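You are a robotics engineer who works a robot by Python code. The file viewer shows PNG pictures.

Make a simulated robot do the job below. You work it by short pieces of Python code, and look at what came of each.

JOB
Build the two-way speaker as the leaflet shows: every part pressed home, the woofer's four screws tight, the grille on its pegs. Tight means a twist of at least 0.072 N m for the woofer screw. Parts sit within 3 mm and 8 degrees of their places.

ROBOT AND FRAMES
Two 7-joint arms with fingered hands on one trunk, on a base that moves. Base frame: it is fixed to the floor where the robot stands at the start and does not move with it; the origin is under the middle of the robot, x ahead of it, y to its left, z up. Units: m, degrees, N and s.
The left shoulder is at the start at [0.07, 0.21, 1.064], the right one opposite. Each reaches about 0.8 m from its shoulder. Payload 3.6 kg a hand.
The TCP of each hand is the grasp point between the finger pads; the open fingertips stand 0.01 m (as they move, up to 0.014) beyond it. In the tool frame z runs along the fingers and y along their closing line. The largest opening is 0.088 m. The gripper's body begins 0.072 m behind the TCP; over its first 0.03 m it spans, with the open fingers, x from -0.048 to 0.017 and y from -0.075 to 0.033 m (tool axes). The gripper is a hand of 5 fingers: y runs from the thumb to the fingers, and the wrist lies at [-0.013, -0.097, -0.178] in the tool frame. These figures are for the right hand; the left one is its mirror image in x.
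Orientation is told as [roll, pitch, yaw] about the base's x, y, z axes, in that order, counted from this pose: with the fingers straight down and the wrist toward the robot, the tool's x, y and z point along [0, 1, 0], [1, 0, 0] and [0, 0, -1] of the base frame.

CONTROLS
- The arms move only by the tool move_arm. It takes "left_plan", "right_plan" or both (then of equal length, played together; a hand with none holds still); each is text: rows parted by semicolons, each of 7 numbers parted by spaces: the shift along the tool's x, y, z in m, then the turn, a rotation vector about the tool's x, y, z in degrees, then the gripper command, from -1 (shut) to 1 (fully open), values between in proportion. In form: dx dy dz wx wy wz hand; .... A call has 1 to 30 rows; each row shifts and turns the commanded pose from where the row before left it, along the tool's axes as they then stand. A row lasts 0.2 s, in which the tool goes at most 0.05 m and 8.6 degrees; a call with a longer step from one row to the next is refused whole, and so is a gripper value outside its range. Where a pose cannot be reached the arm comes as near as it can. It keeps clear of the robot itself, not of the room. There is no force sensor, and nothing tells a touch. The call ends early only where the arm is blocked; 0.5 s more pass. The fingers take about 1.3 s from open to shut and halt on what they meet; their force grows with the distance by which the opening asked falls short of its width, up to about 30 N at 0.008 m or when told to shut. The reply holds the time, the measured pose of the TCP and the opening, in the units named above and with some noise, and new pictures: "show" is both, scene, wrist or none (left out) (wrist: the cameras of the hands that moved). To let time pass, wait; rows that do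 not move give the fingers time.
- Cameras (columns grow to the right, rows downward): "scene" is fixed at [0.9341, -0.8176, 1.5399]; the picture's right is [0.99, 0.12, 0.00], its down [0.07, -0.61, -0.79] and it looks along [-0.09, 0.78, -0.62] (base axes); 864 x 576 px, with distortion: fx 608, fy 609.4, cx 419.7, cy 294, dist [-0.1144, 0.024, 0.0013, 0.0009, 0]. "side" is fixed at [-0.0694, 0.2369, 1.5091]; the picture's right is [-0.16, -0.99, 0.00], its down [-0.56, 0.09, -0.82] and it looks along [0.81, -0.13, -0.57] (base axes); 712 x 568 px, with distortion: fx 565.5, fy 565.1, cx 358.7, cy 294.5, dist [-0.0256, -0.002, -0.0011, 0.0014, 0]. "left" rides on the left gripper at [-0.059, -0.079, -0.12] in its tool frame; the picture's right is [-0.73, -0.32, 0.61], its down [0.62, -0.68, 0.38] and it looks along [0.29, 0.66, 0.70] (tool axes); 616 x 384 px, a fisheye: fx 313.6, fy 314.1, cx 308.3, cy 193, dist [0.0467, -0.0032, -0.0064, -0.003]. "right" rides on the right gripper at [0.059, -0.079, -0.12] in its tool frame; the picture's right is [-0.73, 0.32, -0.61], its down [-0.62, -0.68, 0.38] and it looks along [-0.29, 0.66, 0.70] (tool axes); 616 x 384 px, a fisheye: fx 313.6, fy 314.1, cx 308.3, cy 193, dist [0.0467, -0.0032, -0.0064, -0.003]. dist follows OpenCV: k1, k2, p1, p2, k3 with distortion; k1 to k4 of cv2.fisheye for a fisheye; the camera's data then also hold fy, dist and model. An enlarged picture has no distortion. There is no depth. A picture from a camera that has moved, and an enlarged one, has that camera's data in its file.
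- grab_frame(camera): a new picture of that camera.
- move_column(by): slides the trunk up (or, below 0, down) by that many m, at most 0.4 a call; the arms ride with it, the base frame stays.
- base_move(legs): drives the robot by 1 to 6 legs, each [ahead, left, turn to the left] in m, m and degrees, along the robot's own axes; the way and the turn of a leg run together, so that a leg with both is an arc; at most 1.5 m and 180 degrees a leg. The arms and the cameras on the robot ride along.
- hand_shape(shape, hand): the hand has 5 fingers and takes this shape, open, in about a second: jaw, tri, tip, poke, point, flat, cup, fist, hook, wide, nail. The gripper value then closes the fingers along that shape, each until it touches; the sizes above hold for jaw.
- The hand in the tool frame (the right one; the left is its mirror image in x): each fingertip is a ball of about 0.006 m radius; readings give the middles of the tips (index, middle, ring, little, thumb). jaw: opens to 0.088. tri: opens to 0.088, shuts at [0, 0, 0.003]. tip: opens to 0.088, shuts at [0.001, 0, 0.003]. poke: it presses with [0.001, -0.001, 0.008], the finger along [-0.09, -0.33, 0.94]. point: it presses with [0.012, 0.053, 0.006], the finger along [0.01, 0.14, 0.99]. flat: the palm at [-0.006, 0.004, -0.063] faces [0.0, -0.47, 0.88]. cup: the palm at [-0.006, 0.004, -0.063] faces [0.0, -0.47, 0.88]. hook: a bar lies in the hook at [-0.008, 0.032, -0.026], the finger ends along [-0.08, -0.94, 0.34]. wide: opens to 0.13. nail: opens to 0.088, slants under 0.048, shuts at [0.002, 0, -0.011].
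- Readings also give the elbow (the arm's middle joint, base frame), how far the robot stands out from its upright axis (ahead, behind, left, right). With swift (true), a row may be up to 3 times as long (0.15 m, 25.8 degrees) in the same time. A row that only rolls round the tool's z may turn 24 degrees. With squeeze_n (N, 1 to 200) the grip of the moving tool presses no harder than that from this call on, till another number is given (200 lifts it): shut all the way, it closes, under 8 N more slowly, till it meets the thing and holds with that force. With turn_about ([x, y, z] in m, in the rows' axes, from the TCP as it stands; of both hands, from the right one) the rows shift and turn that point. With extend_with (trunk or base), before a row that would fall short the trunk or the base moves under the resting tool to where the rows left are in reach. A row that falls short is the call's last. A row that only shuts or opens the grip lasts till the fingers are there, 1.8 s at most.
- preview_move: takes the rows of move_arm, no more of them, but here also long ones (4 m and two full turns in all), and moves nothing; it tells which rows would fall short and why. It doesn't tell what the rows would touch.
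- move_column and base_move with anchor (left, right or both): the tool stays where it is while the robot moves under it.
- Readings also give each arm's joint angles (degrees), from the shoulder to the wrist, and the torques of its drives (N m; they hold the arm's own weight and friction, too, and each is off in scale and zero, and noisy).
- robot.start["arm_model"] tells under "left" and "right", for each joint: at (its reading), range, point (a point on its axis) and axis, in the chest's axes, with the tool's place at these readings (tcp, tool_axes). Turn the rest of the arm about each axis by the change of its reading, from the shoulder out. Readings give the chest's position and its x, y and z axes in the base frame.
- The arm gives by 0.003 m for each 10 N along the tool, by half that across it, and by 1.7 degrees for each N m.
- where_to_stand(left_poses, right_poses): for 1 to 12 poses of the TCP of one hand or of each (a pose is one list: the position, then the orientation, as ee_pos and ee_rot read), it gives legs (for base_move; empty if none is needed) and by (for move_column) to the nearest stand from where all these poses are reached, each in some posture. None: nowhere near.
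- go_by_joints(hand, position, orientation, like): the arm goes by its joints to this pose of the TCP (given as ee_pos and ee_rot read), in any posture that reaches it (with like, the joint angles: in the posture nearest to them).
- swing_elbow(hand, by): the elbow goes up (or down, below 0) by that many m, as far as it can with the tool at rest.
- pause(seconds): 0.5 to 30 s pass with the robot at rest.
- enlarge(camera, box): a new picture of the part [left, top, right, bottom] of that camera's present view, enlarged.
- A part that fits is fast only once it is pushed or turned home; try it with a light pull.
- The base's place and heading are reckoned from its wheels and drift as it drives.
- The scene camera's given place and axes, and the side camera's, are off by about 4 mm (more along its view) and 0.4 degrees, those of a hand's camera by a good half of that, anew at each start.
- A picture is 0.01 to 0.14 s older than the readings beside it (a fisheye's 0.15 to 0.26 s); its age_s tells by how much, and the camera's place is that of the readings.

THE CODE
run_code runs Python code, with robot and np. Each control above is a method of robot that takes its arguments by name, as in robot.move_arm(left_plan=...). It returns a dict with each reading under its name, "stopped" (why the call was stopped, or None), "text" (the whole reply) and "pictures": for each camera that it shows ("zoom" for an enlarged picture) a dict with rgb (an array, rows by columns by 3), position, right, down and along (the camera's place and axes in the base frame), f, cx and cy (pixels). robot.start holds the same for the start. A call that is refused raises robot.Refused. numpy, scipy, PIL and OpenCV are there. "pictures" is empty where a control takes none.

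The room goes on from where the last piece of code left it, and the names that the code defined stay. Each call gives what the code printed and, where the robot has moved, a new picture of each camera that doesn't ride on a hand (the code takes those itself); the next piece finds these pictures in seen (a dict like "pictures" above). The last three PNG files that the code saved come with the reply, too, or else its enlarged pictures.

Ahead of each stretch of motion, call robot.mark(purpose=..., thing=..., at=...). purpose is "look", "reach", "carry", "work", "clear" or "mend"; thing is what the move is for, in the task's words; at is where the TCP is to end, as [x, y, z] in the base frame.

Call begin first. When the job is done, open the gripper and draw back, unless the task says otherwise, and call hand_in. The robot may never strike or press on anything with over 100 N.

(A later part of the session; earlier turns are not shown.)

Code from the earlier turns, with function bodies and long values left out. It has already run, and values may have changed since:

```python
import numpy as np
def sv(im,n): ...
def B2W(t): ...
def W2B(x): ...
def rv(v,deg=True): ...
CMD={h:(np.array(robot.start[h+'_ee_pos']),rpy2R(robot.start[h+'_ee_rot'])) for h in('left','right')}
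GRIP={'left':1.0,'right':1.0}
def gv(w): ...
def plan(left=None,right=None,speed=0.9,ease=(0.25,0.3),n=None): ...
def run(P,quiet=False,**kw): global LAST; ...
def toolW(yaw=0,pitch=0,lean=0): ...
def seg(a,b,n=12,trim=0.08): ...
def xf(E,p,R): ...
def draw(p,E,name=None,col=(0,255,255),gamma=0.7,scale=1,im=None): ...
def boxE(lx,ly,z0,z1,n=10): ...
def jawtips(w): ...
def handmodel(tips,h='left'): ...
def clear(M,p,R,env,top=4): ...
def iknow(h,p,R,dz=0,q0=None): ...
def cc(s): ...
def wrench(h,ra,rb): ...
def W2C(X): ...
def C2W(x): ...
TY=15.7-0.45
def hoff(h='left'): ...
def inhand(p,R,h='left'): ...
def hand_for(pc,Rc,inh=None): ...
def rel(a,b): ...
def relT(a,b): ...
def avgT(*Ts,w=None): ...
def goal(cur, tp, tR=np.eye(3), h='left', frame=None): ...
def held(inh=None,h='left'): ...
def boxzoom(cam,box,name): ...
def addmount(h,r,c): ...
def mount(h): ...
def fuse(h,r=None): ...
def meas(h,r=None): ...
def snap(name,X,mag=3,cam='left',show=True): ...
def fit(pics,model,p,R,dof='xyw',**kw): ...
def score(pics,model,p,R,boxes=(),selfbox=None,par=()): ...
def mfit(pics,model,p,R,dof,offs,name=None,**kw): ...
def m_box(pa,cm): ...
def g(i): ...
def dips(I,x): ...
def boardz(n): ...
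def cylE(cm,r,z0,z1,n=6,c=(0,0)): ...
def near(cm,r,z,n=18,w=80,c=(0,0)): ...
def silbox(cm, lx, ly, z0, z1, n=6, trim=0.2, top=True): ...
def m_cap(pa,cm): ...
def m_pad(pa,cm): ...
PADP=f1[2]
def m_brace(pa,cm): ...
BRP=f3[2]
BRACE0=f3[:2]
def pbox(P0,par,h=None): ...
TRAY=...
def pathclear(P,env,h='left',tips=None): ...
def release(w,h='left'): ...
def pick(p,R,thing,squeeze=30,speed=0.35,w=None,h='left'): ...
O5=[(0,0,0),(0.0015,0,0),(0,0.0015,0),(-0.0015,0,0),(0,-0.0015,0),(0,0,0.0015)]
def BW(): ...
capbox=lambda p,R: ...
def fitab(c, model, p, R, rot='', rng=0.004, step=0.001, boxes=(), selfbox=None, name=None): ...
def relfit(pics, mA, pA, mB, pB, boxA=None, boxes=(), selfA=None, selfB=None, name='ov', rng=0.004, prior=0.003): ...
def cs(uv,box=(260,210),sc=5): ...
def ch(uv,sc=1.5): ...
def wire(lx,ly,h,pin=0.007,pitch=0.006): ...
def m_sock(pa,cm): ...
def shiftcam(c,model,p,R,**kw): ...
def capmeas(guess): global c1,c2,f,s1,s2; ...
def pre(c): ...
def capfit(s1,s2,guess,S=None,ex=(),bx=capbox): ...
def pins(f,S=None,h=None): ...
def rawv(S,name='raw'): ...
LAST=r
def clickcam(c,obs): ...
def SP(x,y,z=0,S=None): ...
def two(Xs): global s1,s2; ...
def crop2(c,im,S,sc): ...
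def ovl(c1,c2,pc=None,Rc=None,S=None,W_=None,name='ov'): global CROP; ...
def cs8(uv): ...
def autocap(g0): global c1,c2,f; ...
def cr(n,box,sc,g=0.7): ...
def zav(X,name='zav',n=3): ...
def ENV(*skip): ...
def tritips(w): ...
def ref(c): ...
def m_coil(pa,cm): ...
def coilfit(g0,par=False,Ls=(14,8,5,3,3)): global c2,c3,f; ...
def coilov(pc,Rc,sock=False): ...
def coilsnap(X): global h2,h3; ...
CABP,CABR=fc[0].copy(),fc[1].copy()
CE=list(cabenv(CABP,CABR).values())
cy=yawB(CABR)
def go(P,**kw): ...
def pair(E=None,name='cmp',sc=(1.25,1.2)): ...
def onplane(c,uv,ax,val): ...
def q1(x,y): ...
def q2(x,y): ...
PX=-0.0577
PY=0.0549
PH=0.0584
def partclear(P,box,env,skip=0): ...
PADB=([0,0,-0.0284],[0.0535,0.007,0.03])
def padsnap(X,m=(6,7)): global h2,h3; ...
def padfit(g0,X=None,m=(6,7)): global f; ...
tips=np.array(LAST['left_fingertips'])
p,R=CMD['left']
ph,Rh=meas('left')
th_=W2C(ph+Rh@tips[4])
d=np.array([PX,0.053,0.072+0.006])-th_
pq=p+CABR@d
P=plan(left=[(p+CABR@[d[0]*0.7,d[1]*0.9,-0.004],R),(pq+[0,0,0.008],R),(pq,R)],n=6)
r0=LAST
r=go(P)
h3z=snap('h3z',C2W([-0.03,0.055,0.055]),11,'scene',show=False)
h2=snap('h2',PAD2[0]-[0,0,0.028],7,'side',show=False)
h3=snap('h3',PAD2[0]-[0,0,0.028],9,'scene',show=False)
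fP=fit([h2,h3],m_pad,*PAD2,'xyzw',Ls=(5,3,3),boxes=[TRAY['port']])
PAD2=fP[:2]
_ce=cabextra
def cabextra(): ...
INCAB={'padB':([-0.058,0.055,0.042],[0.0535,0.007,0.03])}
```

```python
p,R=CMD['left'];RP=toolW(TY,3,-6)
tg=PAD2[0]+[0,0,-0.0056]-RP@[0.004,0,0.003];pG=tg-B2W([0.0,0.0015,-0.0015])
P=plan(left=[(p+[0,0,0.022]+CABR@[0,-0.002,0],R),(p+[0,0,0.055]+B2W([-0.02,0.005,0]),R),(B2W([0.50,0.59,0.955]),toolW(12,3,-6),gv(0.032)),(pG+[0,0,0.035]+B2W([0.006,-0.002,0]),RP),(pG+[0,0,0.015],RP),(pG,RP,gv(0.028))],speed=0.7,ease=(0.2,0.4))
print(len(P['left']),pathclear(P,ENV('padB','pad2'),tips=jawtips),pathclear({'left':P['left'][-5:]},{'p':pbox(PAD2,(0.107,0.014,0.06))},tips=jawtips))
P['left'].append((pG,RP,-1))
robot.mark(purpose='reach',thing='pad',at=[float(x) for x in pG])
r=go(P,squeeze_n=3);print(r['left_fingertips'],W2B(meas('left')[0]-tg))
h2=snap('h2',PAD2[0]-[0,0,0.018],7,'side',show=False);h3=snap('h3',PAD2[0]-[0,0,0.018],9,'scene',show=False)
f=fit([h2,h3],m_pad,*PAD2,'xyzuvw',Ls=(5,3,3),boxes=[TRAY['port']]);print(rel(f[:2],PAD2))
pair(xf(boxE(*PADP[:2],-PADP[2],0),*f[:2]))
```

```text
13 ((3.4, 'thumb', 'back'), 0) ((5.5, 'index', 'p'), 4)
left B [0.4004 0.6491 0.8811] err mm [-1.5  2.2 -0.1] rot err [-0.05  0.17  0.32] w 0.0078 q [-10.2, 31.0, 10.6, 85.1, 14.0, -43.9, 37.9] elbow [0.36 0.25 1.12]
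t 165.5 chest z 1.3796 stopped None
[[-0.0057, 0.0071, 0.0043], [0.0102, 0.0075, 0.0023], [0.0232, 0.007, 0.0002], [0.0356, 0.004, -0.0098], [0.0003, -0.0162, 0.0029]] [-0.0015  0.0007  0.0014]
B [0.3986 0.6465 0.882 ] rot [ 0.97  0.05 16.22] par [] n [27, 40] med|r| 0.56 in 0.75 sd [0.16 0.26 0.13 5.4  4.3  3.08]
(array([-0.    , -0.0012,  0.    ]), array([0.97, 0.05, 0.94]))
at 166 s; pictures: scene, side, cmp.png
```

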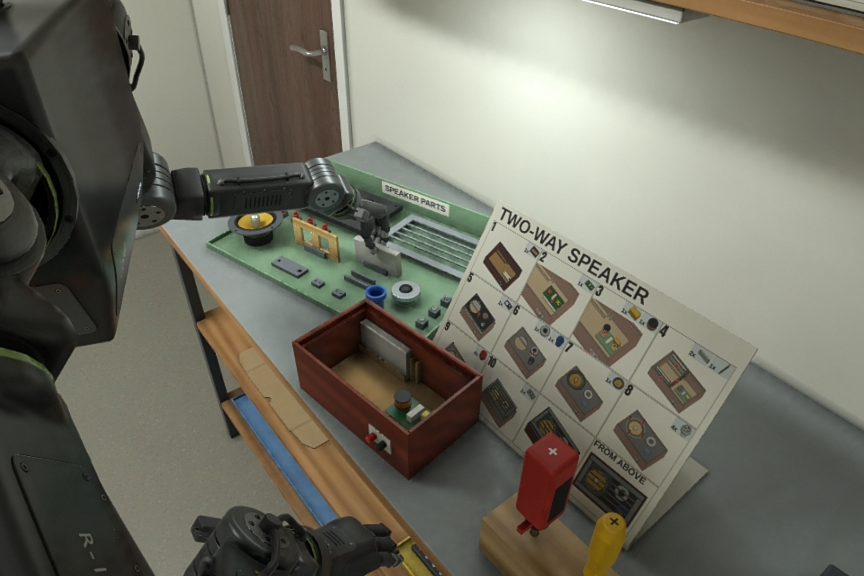

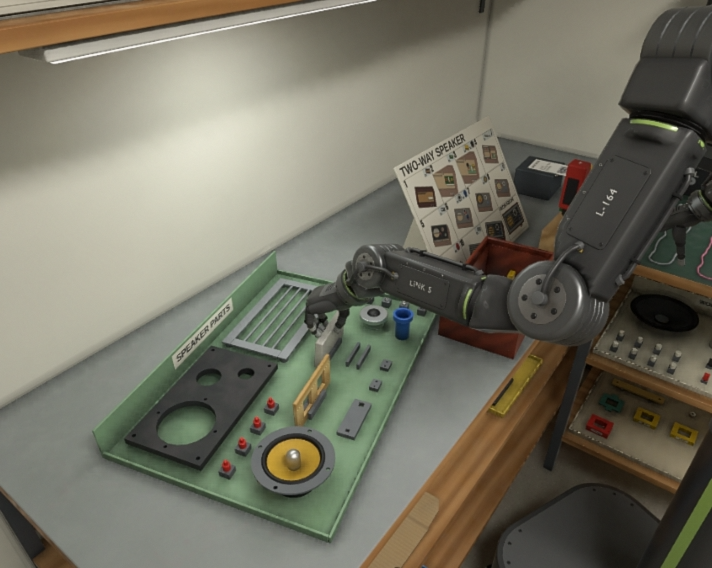

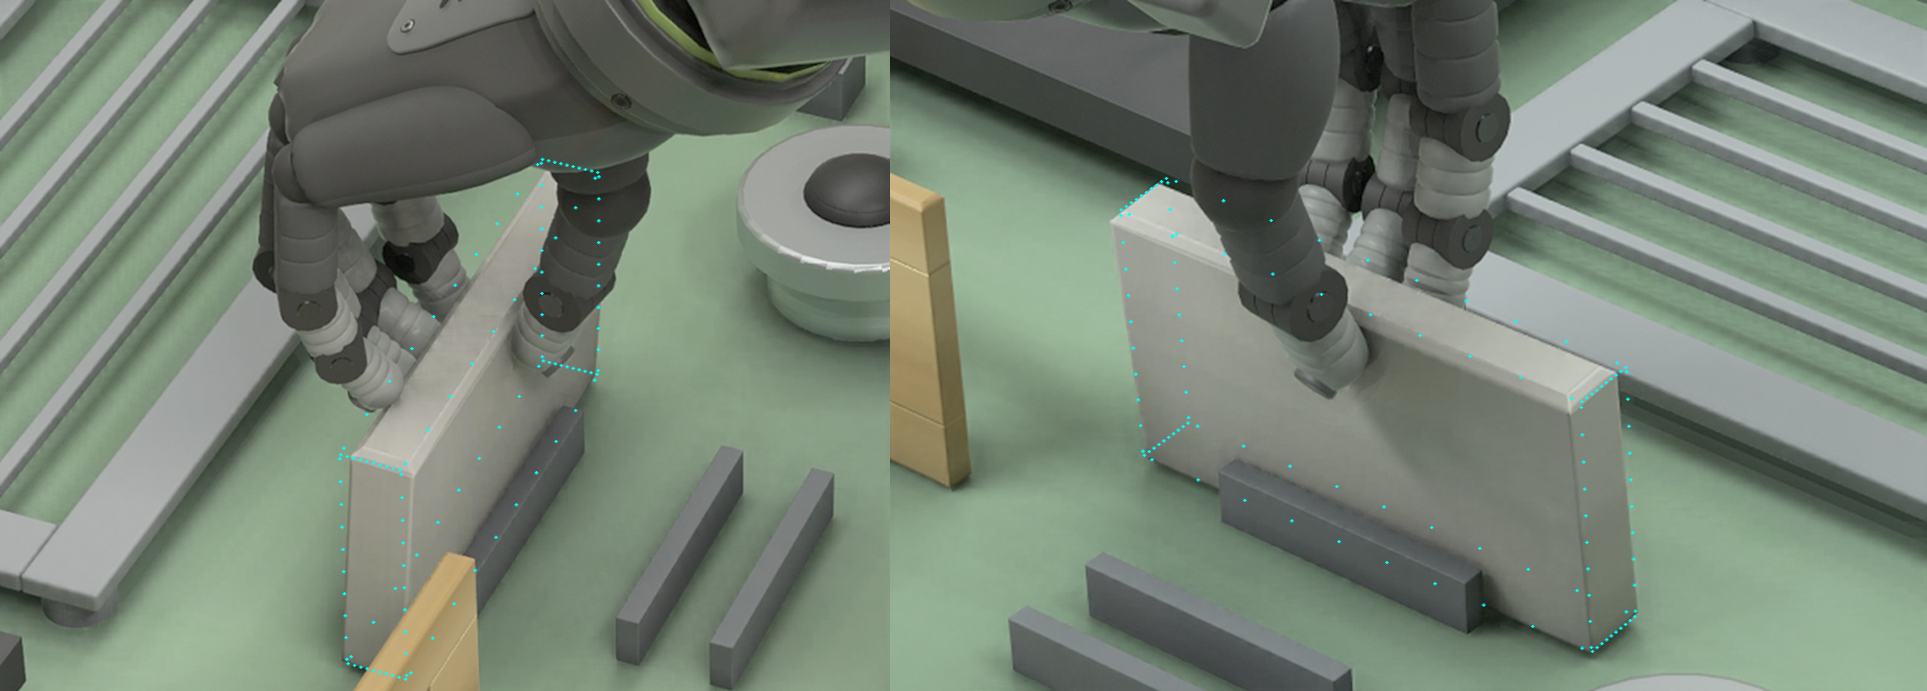

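```python
f=fit([h2,h3],m_pad,PAD2[0]+PAD2[1]@[0,-0.003,0],PAD2[1]@rv([3,0,0.7]),'xyzuvw',Ls=(5,3,3),boxes=[TRAY['port']]);print(rel(f[:2],PAD2))
INH=inhand(*f[:2]);p,R=CMD['left'];TRAY.pop('pad2',None)
off=B2W([0.001,0.0015,-0.0015])
pa,Ra=hand_for(C2W([PX-0.03,0.0,0.0993+0.014+PH]),CABR);pv,Rv=hand_for(C2W([PX+0.002,-0.04,0.0993+0.002+PH]),CABR);pv=pv-off
P=plan(left=[(p+[0,0,0.025],R),(p+[0,0,0.08]+B2W([0.012,-0.012,0]),R),(B2W([0.50,0.55,0.995]),toolW(12,2,-6)),(pa,Ra),(pv+[0,0,0.007]+CABR@[-0.002,0.008,0],Rv),(pv,Rv)],speed=0.7)
print(len(P['left']),pathclear(P,ENV(),tips=LAST['left_fingertips']),partclear(P,PADB,ENV('trayfloor')))
robot.mark(purpose='carry',thing='pad',at=[float(x) for x in hand_for(C2W([PX,-PY,0.114]),CABR)[0]])
r=go(P);print(r['left_fingertips'])
g0=held();padsnap(g0[0]-[0,0,0.03])
f=mfit([h2,h3],m_pad,*g0,'xyzuvw',O5,Ls=(20,14,8,5,3,3),boxes=CE);print(rel(f[:2],(CABP,CABR)),rel(g0,(CABP,CABR)))
pair(xf(boxE(*PADP[:2],-PADP[2],0),*f[:2]))
```

```text
B [0.3994 0.6438 0.8819] rot [ 4.26 -0.14 16.06] par [] n [35, 50] med|r| 0.38 in 0.80 sd [0.11 0.14 0.11 3.94 3.44 2.1 ]
(array([-0.    , -0.004 , -0.0001]), array([ 4.26, -0.14,  0.78]))
15 ((48.6, 'little', 'brace'), 0) [(9.6, 'leftrim', 14), (10.6, 'leftrim', 14)]
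left B [0.65   0.4114 0.9778] err mm [ 1.5  2.1 -2.5] rot err [ 0.04 -0.09  0.15] w 0.0078 q [-29.6, 8.3, -18.7, 137.0, -26.1, -78.9, 50.7] elbow [0.43 0.1  1.1 ]
t 169.1 chest z 1.3796 stopped None
[[-0.0056, 0.0078, 0.0042], [0.0091, 0.009, 0.0037], [0.0236, 0.0068, 0.0001], [0.0356, 0.004, -0.0098], [0.0, -0.0156, 0.0026]]
scores [0.64 0.64 0.64 0.64 0.64 0.63] B [0.6482 0.4081 0.98  ] rot [-1.36 -0.79  9.95] par [] n [40, 47] med|r| 0.47 in 0.82 sd [0.1  0.13 0.08 3.53 3.58 1.66]
(array([-0.0549, -0.0377,  0.1598]), array([-1.36, -0.79,  2.63])) (array([-0.0551, -0.0395,  0.1587]), array([ 0.03, -0.1 ,  0.15]))
at 169 s; pictures: scene, side, cmp.png
```

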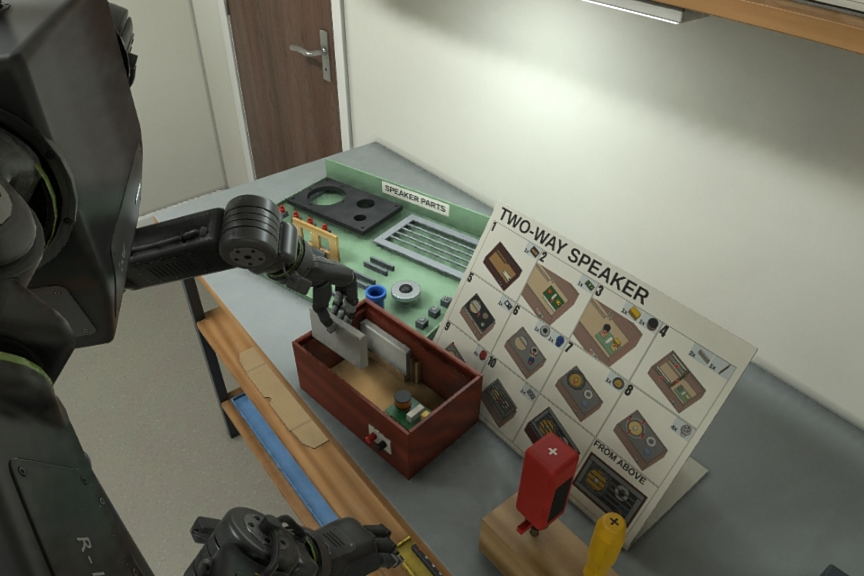

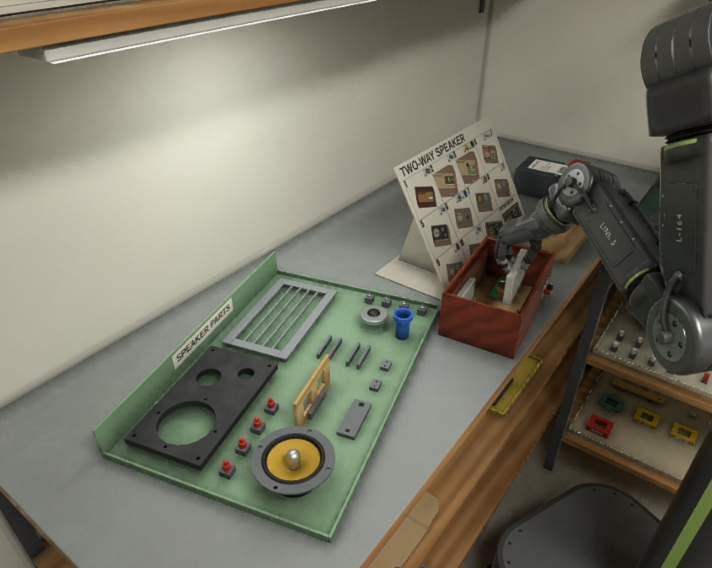

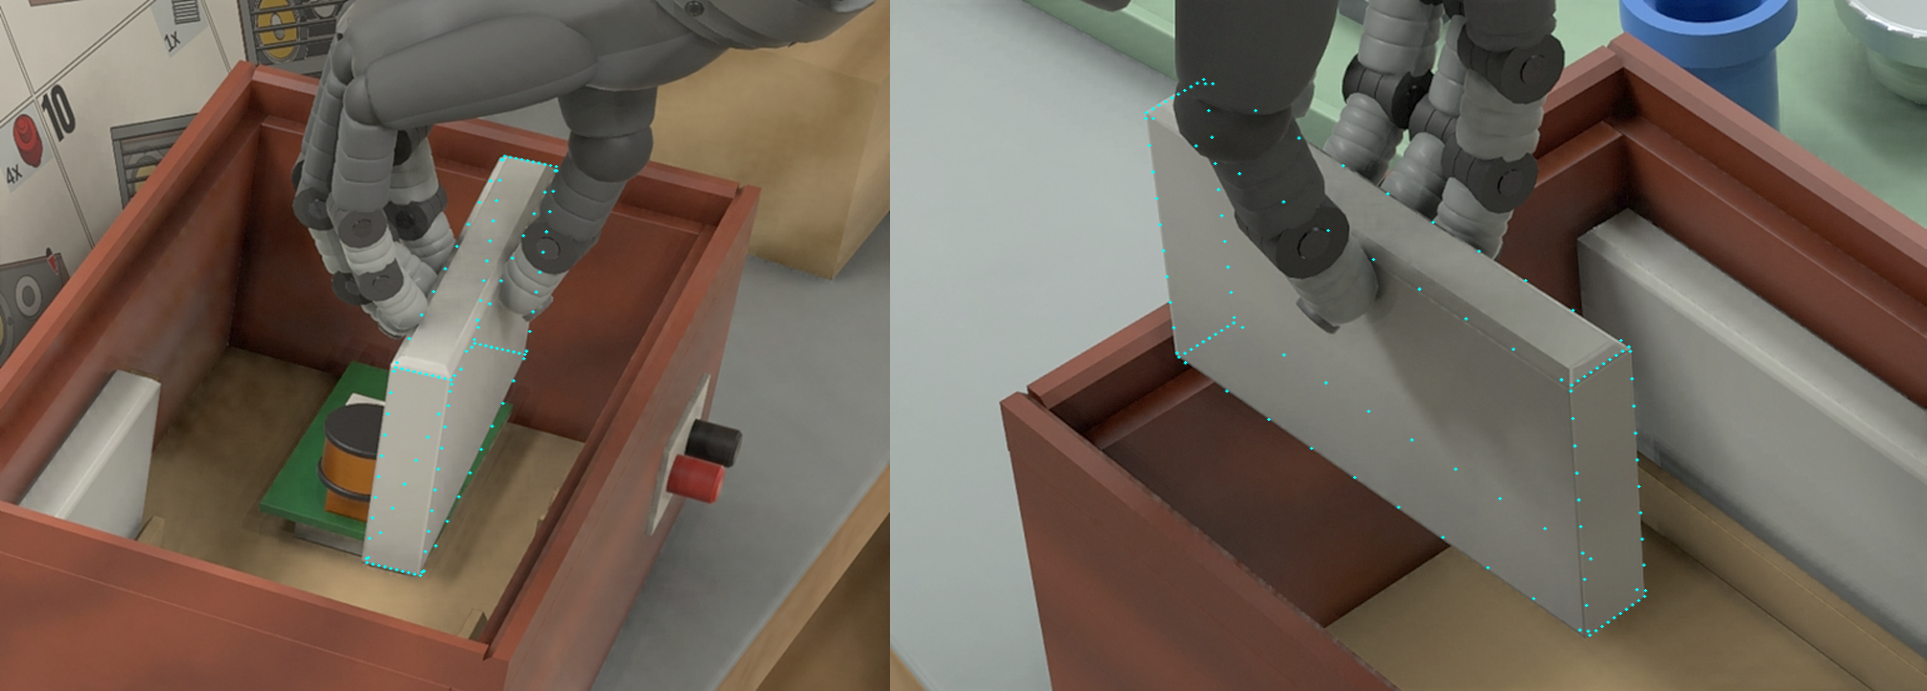

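```python
INH=inhand(*f[:2]);cur=relT(f[:2],(CABP,CABR))
g1=goal(cur,[PX+0.002,-PY+0.006,0.143]);g2=goal(cur,[PX+0.001,-PY+0.0025,0.0645+PH],rv([-1,0,0]))
P=plan(left=[g1,g2],n=7)
r=go(P);print(r['left_fingertips'])
padfit(held())
```

```text
left B [0.649  0.3966 0.9409] err mm [ 0.3  2.3 -2.5] rot err [0.27 0.2  0.3 ] w 0.0057 q [-32.9, 9.6, -20.1, 131.3, -28.6, -70.6, 53.6] elbow [0.42 0.09 1.11]
t 171.2 chest z 1.3796 stopped None
[[-0.0056, 0.0078, 0.0042], [0.0089, 0.0077, 0.0034], [0.0233, 0.008, 0.0006], [0.0356, 0.004, -0.0098], [0.0, -0.0156, 0.0026]]
scores [0.82 0.76 0.75 0.74 0.65 0.58] B [0.6474 0.3941 0.9421] rot [-0.07 -0.97  6.44] par [] n [26, 25] med|r| 0.24 in 0.88 sd [0.16 0.32 0.24 7.74 4.68 2.26]
(array([-0.0575, -0.0515,  0.1219]), array([-0.07, -0.97, -0.87])) pred (array([-0.0579, -0.0521,  0.123 ]), array([-0.73,  0.26,  0.16]))
bottom corners [array([-110. ,  -50.7,   62.6]), array([ -3. , -52.4,  64.4])]
at 171 s; pictures: scene, side, cmp.png
```

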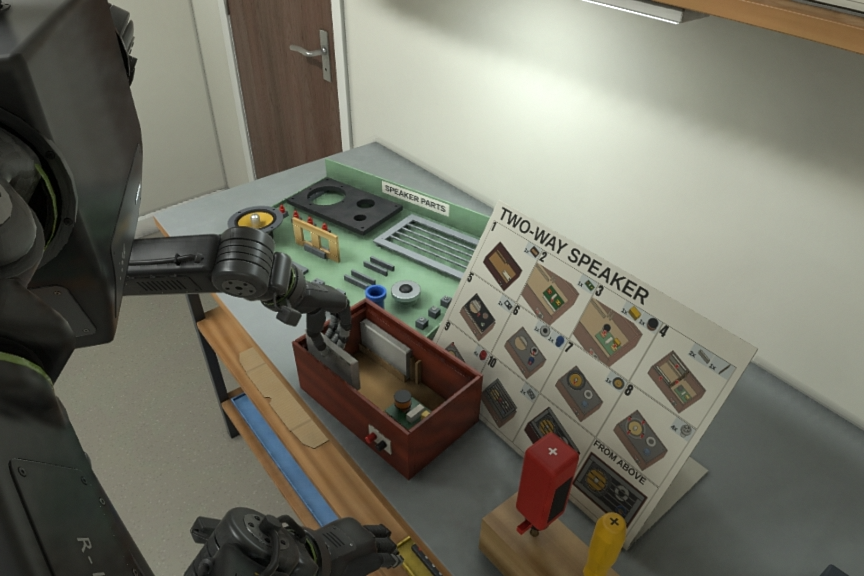

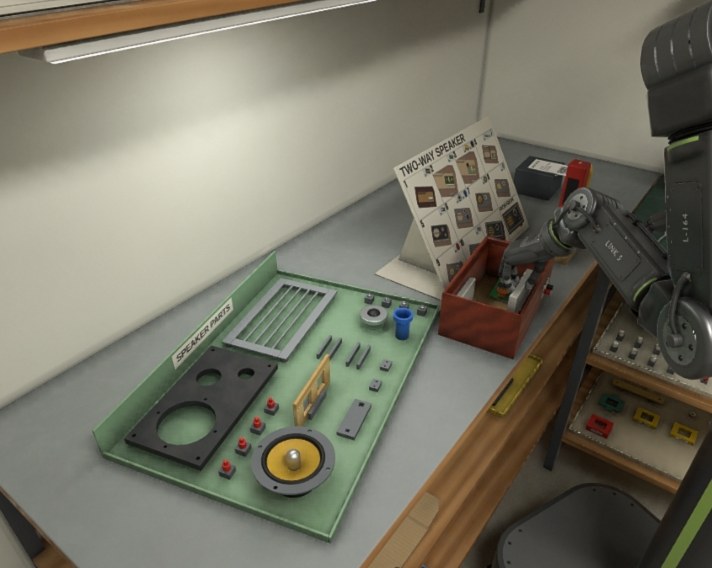

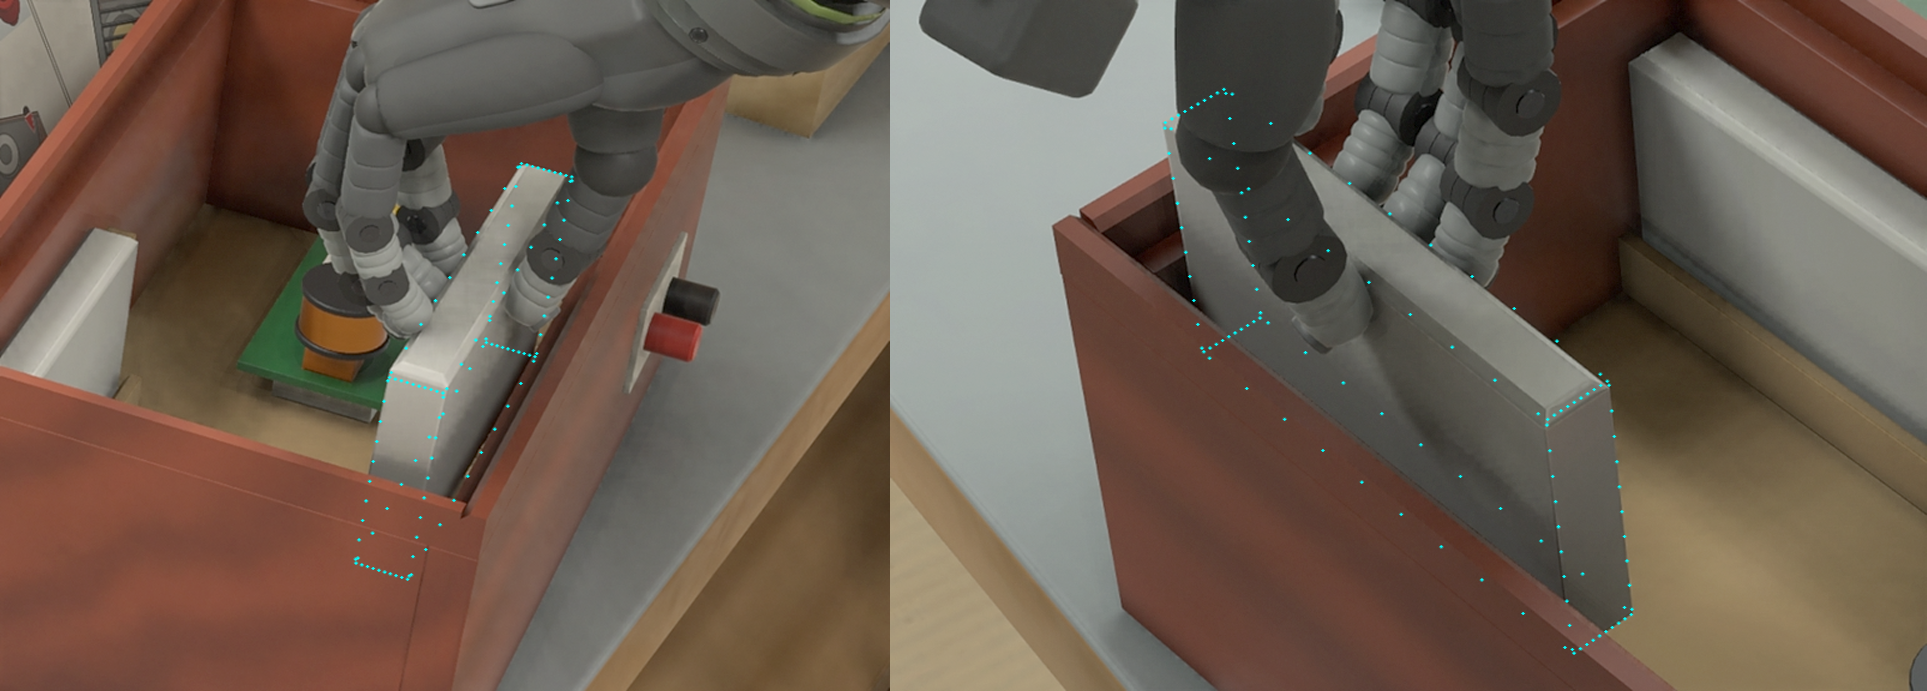

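```python
def m_pad(pa,cm):
    lx,ly,h=pa if len(pa) else PADP;s=np.sign(cm[0]);sy=np.sign(cm[1])
    return np.vstack([silbox(cm,lx,ly,-h,0,n=10,trim=0.12,top=False),seg((s*lx/2,-ly/2,0),(s*lx/2,ly/2,0),10,0.15),seg((s*lx/2,sy*ly/2,0),(s*lx/2,sy*ly/2,-h),10,0.1)])
g0=held()
f=mfit([h2,h3],m_pad,*g0,'xyzuvw',list(O5)+[(0,0,-0.0015)],Ls=(8,5,3,3),boxes=CE);print(rel(f[:2],(CABP,CABR)))
print('bottom corners',[np.round(W2C(f[0]+f[1]@[sx*0.0535,0,-PH])*1000,1) for sx in(-1,1)])
pair(xf(boxE(*PADP[:2],-PADP[2],0),*f[:2]))
h1=snap('h1',C2W([-0.004,-0.055,0.07]),4,'left',show=False)
E=np.vstack([xf(boxE(*PADP[:2],-PADP[2],0),*f[:2])]);G=xf(boxE(0.005,0.0075,0.012,0.0593),C2W([-0.0007,-0.0585,0]),CABR)
sv(draw(h1,G,scale=1.5,col=(255,0,255),im=draw(h1,E,scale=1.5,gamma=0.5)),'ov.png')
```

```text
scores [0.8  0.8  0.77 0.64 0.61 0.61 0.56] B [0.648  0.3939 0.9425] rot [ 1.04 -0.21  5.95] par [] n [46, 44] med|r| 0.18 in 0.87 sd [0.08 0.09 0.06 2.57 2.17 1.55]
(array([-0.057 , -0.0518,  0.1223]), array([ 1.04, -0.21, -1.36]))
bottom corners [array([-110.2,  -49.5,   63.7]), array([ -3.2, -52. ,  64.1])]
at 171 s; pictures: cmp.png, ov.png
```

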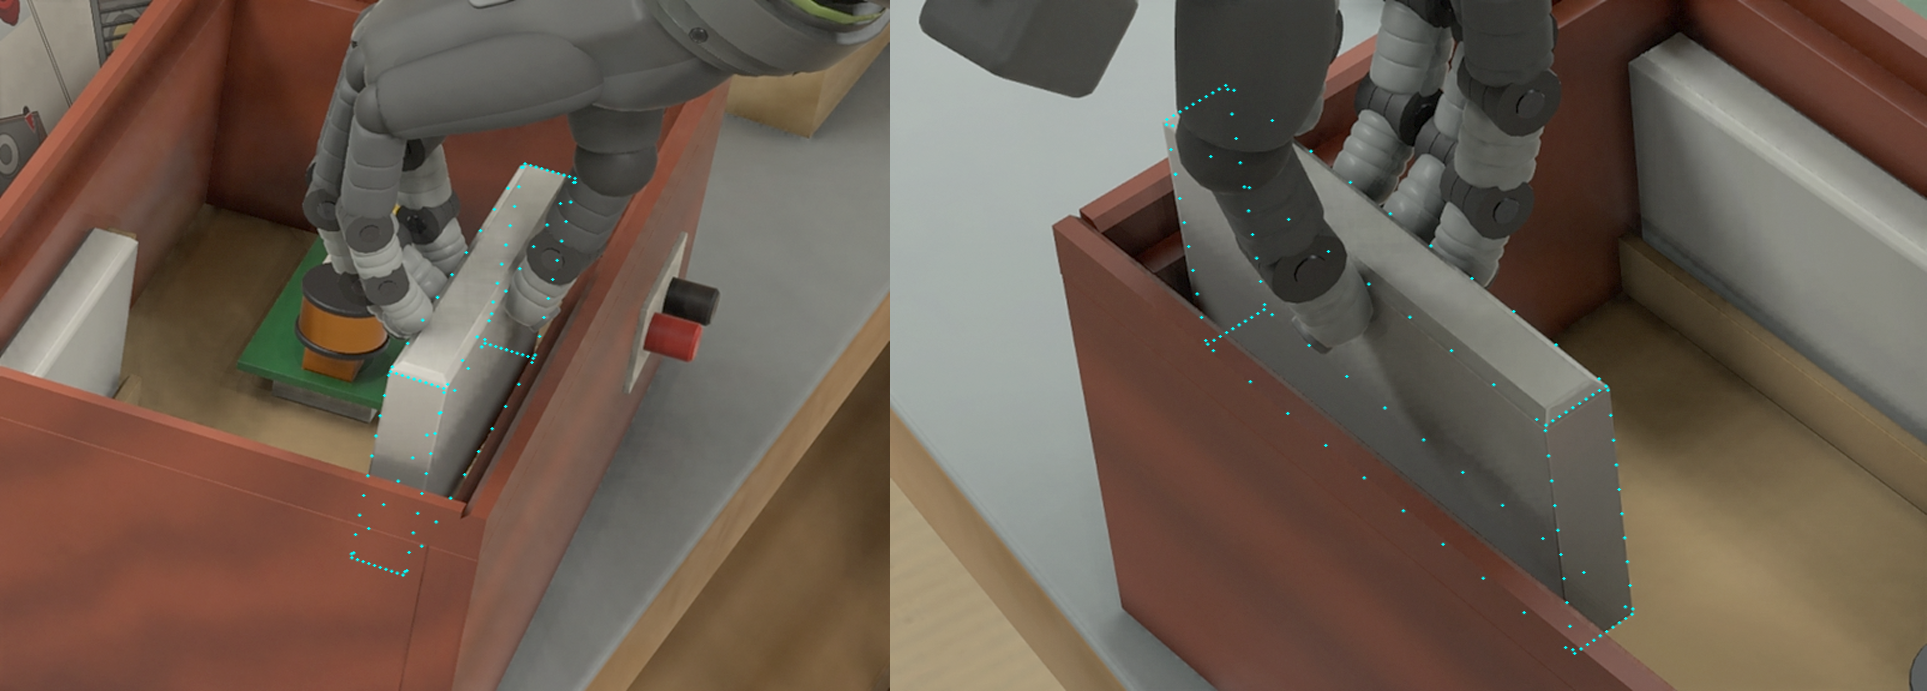

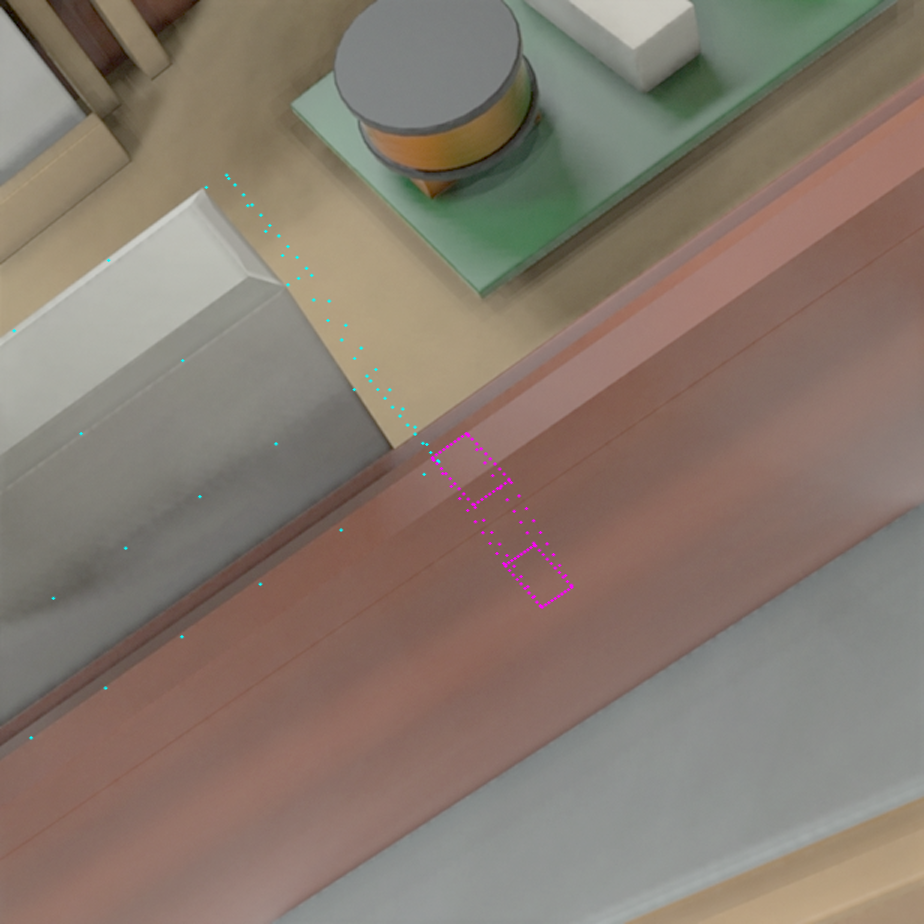

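```python
fc=(f[0],f[1]@rv([-0.3,0,0.15]));INH=inhand(*fc);cur=relT(fc,(CABP,CABR))
g1=goal(cur,[PX-0.0006,-PY+0.0012,0.1205],rv([-0.8,0,0]));g2=goal(cur,[PX-0.0005,-PY+0.0008,0.1130],rv([-0.9,0,0]))
print(clear(handmodel(LAST['left_fingertips']),g2[0]+hoff(),g2[1],ENV(),2))
P=plan(left=[g1,g2],n=5)
r=go(P);padfit(held())
```

```text
[(4.5, 'thumb', 'frontrim'), (16.9, 'thumb', 'front')]
left B [0.6492 0.3942 0.9322] err mm [ 1.5  2.3 -1.8] rot err [-0.09  0.04  0.28] w 0.0053 q [-32.4, 8.8, -19.5, 129.9, -27.4, -71.4, 53.9] elbow [0.43 0.09 1.11]
t 172.5 chest z 1.3795 stopped None
scores [0.86 0.86 0.86 0.85 0.84 0.83] B [0.6478 0.3915 0.934 ] rot [-0.85 -0.12  7.47] par [] n [35, 34] med|r| 0.24 in 0.91 sd [0.1  0.12 0.07 4.52 3.04 2.21]
(array([-0.0574, -0.0541,  0.1138]), array([-0.85, -0.12,  0.15])) pred (array([-0.057 , -0.0542,  0.1137]), array([-1.28, -0.13, -0.02]))
bottom corners [array([-110.8,  -55.1,   55.3]), array([ -3.8, -54.8,  55.5])]
at 172 s; pictures: scene, side, cmp.png
```

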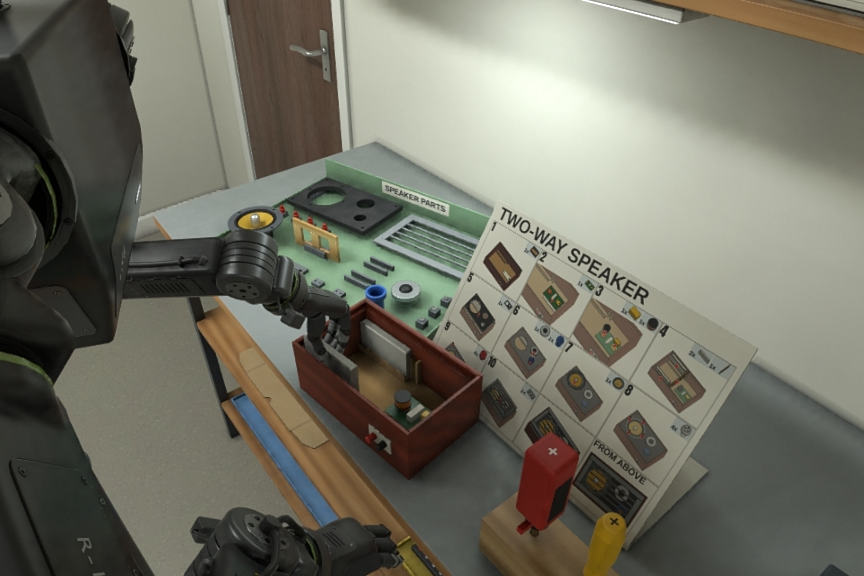

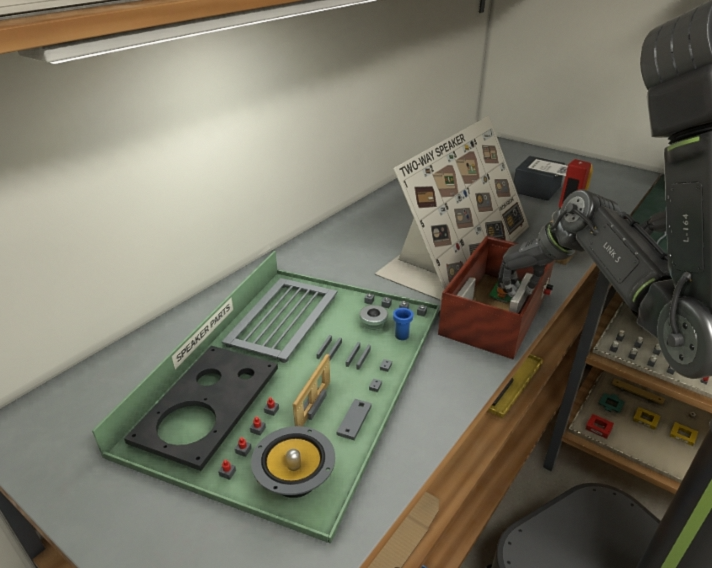

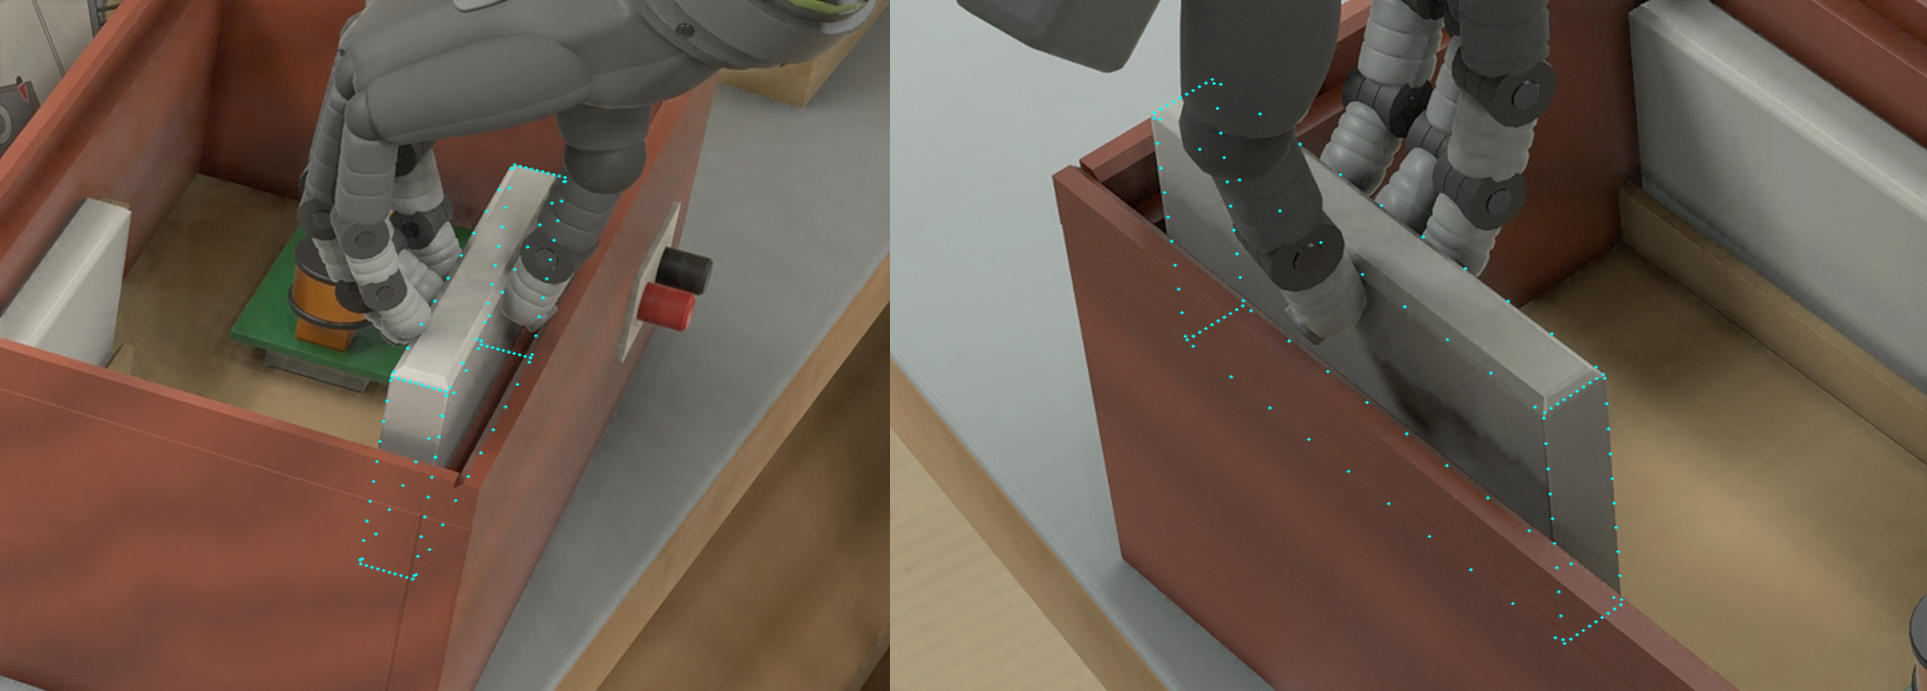

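```python
p,R=CMD['left']
r=run({'left':release(0.026)})
padsnap(C2W([PX,-PY,0.07]),(9,7))
h1=snap('h1',C2W([-0.03,-0.055,0.07]),3,'left',show=False)
g0=(C2W([-0.058,-0.055,0.0704]),CABR)
pair(xf(boxE(*PADP[:2],-PADP[2],0),*g0))
```

```text
left B [0.6486 0.3943 0.9319] err mm [ 0.9  2.4 -2.1] rot err [-0.09  0.05  0.28] w 0.0269 q [-32.5, 8.8, -19.4, 129.9, -27.4, -71.3, 53.9] elbow [0.43 0.09 1.11]
t 173.9 chest z 1.3796 stopped None
at 174 s; pictures: scene, side, cmp.png
```

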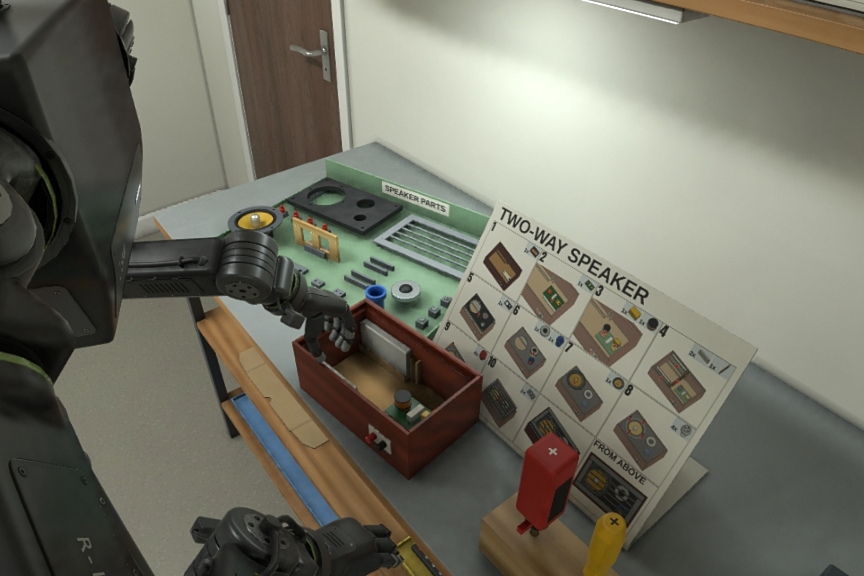

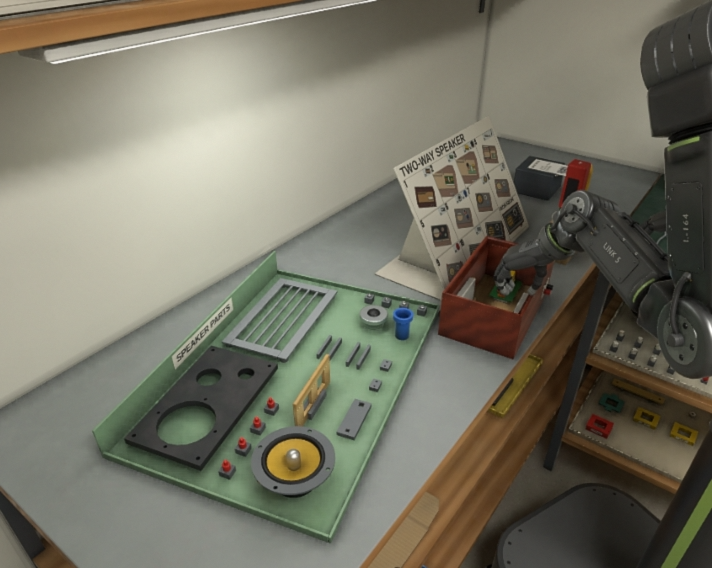

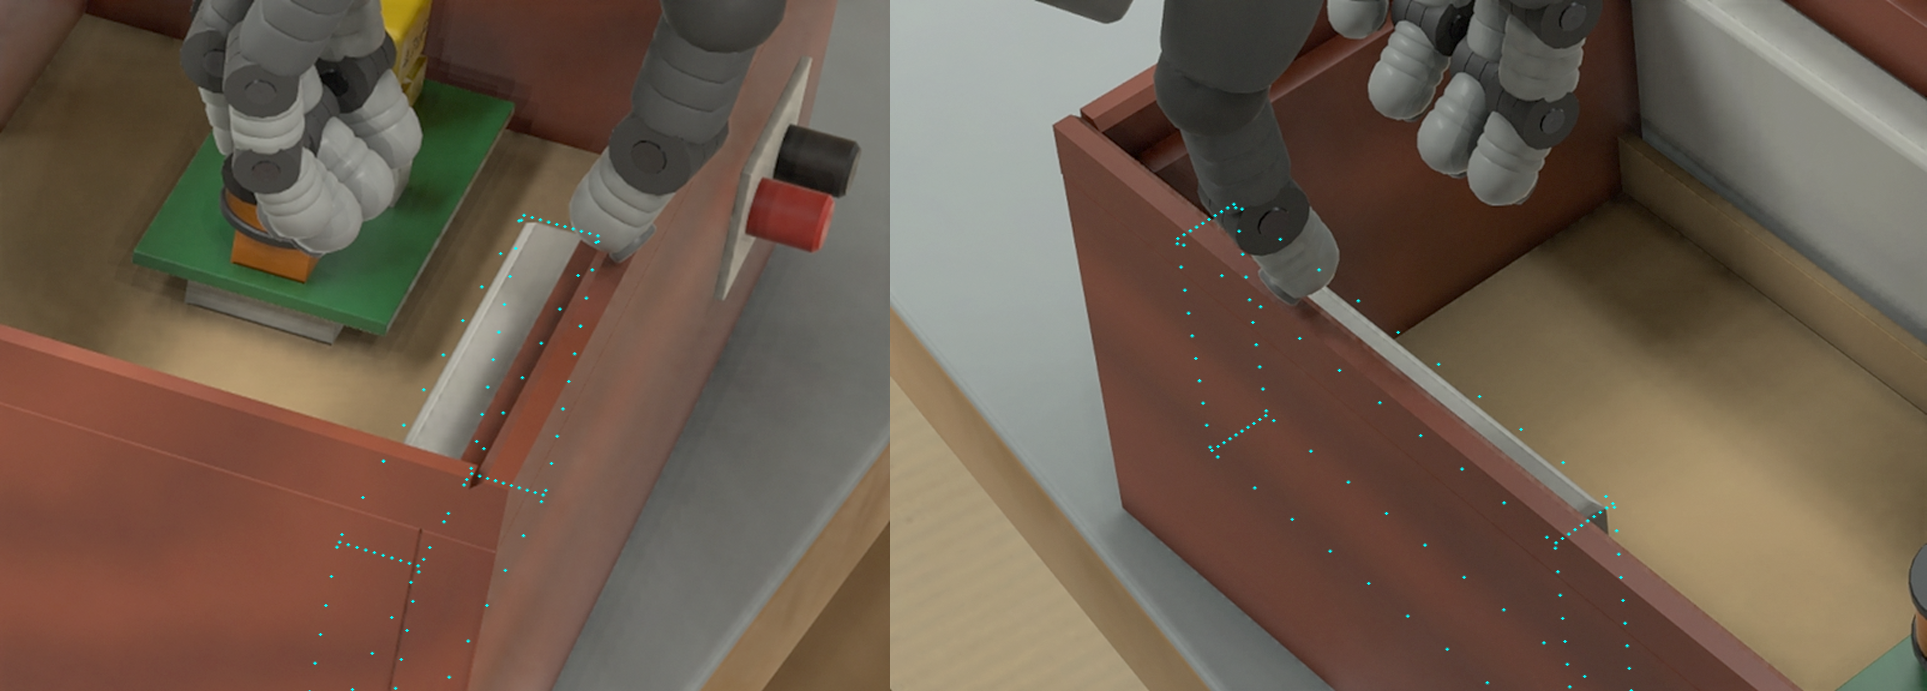

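```python
INCAB['padF']=([-0.058,-0.055,0.042],[0.0535,0.007,0.03])
h2=snap('h2',BRACE0[0]-[0,0,0.03],6.5,'side',show=False);h3=snap('h3',BRACE0[0]-[0,0,0.03],9,'scene',show=False)
print(BRP)
pair(xf(boxE(*BRP[:2],-BRP[2],0),*BRACE0))
for yw,pit,lean in((-90,0,0),(-90,0,-6),(90,0,0),(90,0,-6)):
    RQ=toolW(cy+yw,pit,lean)
    for z in(0.16,0.064):
        pq=C2W([0.0053,0,z]);a=iknow('left',pq,RQ);print(yw,lean,z,np.round(a[0]),round(a[1],4),clear(handmodel(jawtips(0.02)),pq,RQ,ENV(),2))
RP=toolW(TY,0,-6);a=iknow('left',BRACE0[0]-[0,0,0.005],RP);print(np.round(a[0]),a[1],clear(handmodel(jawtips(0.025)),BRACE0[0]-[0,0,0.005],RP,ENV('brace'),2))
```

```text
[0.1252 0.0059 0.0566]
-90 0 0.16 [  8.  49. -39. 121.  51. -56. -14.] 0.0 [(70.7, 'ring', 'backrim'), (73.1, 'little', 'backrim')]
-90 0 0.064 [ 13.  47. -54. 104.  49. -39. -18.] 0.0 [(8.6, 'index', 'coilin'), (8.6, 'middle', 'coilin')]
-90 -6 0.16 [  9.  48. -37. 118.  59. -57. -17.] 0.0 [(68.9, 'ring', 'backrim'), (69.3, 'little', 'backrim')]
-90 -6 0.064 [ 14.  46. -53. 101.  61. -40. -24.] 0.0 [(7.7, 'middle', 'coilin'), (9.2, 'index', 'coilin')]
90 0 0.16 [-21. -23. -11. 114. -58. -81. 113.] 0.1196 [(70.7, 'ring', 'frontrim'), (73.1, 'little', 'frontrim')]
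90 0 0.064 [-10. -23.  -2.  92. -54. -81. 121.] 0.083 [(6.3, 'little', 'padF'), (8.6, 'thumb', 'coilin')]
90 -6 0.16 [-21. -23. -12. 114. -61. -81. 117.] 0.1058 [(68.9, 'ring', 'frontrim'), (69.3, 'little', 'frontrim')]
90 -6 0.064 [-11. -23.  -4.  92. -57. -81. 125.] 0.0708 [(4.6, 'little', 'padF'), (8.6, 'thumb', 'coilin')]
[-34.  54.  10.  82.  38. -25.  44.] 1.397424813810643e-05 [(41.9, 'little', 'woofer'), (48.2, 'middle', 'trayfloor')]
at 174 s; pictures: cmp.png
```

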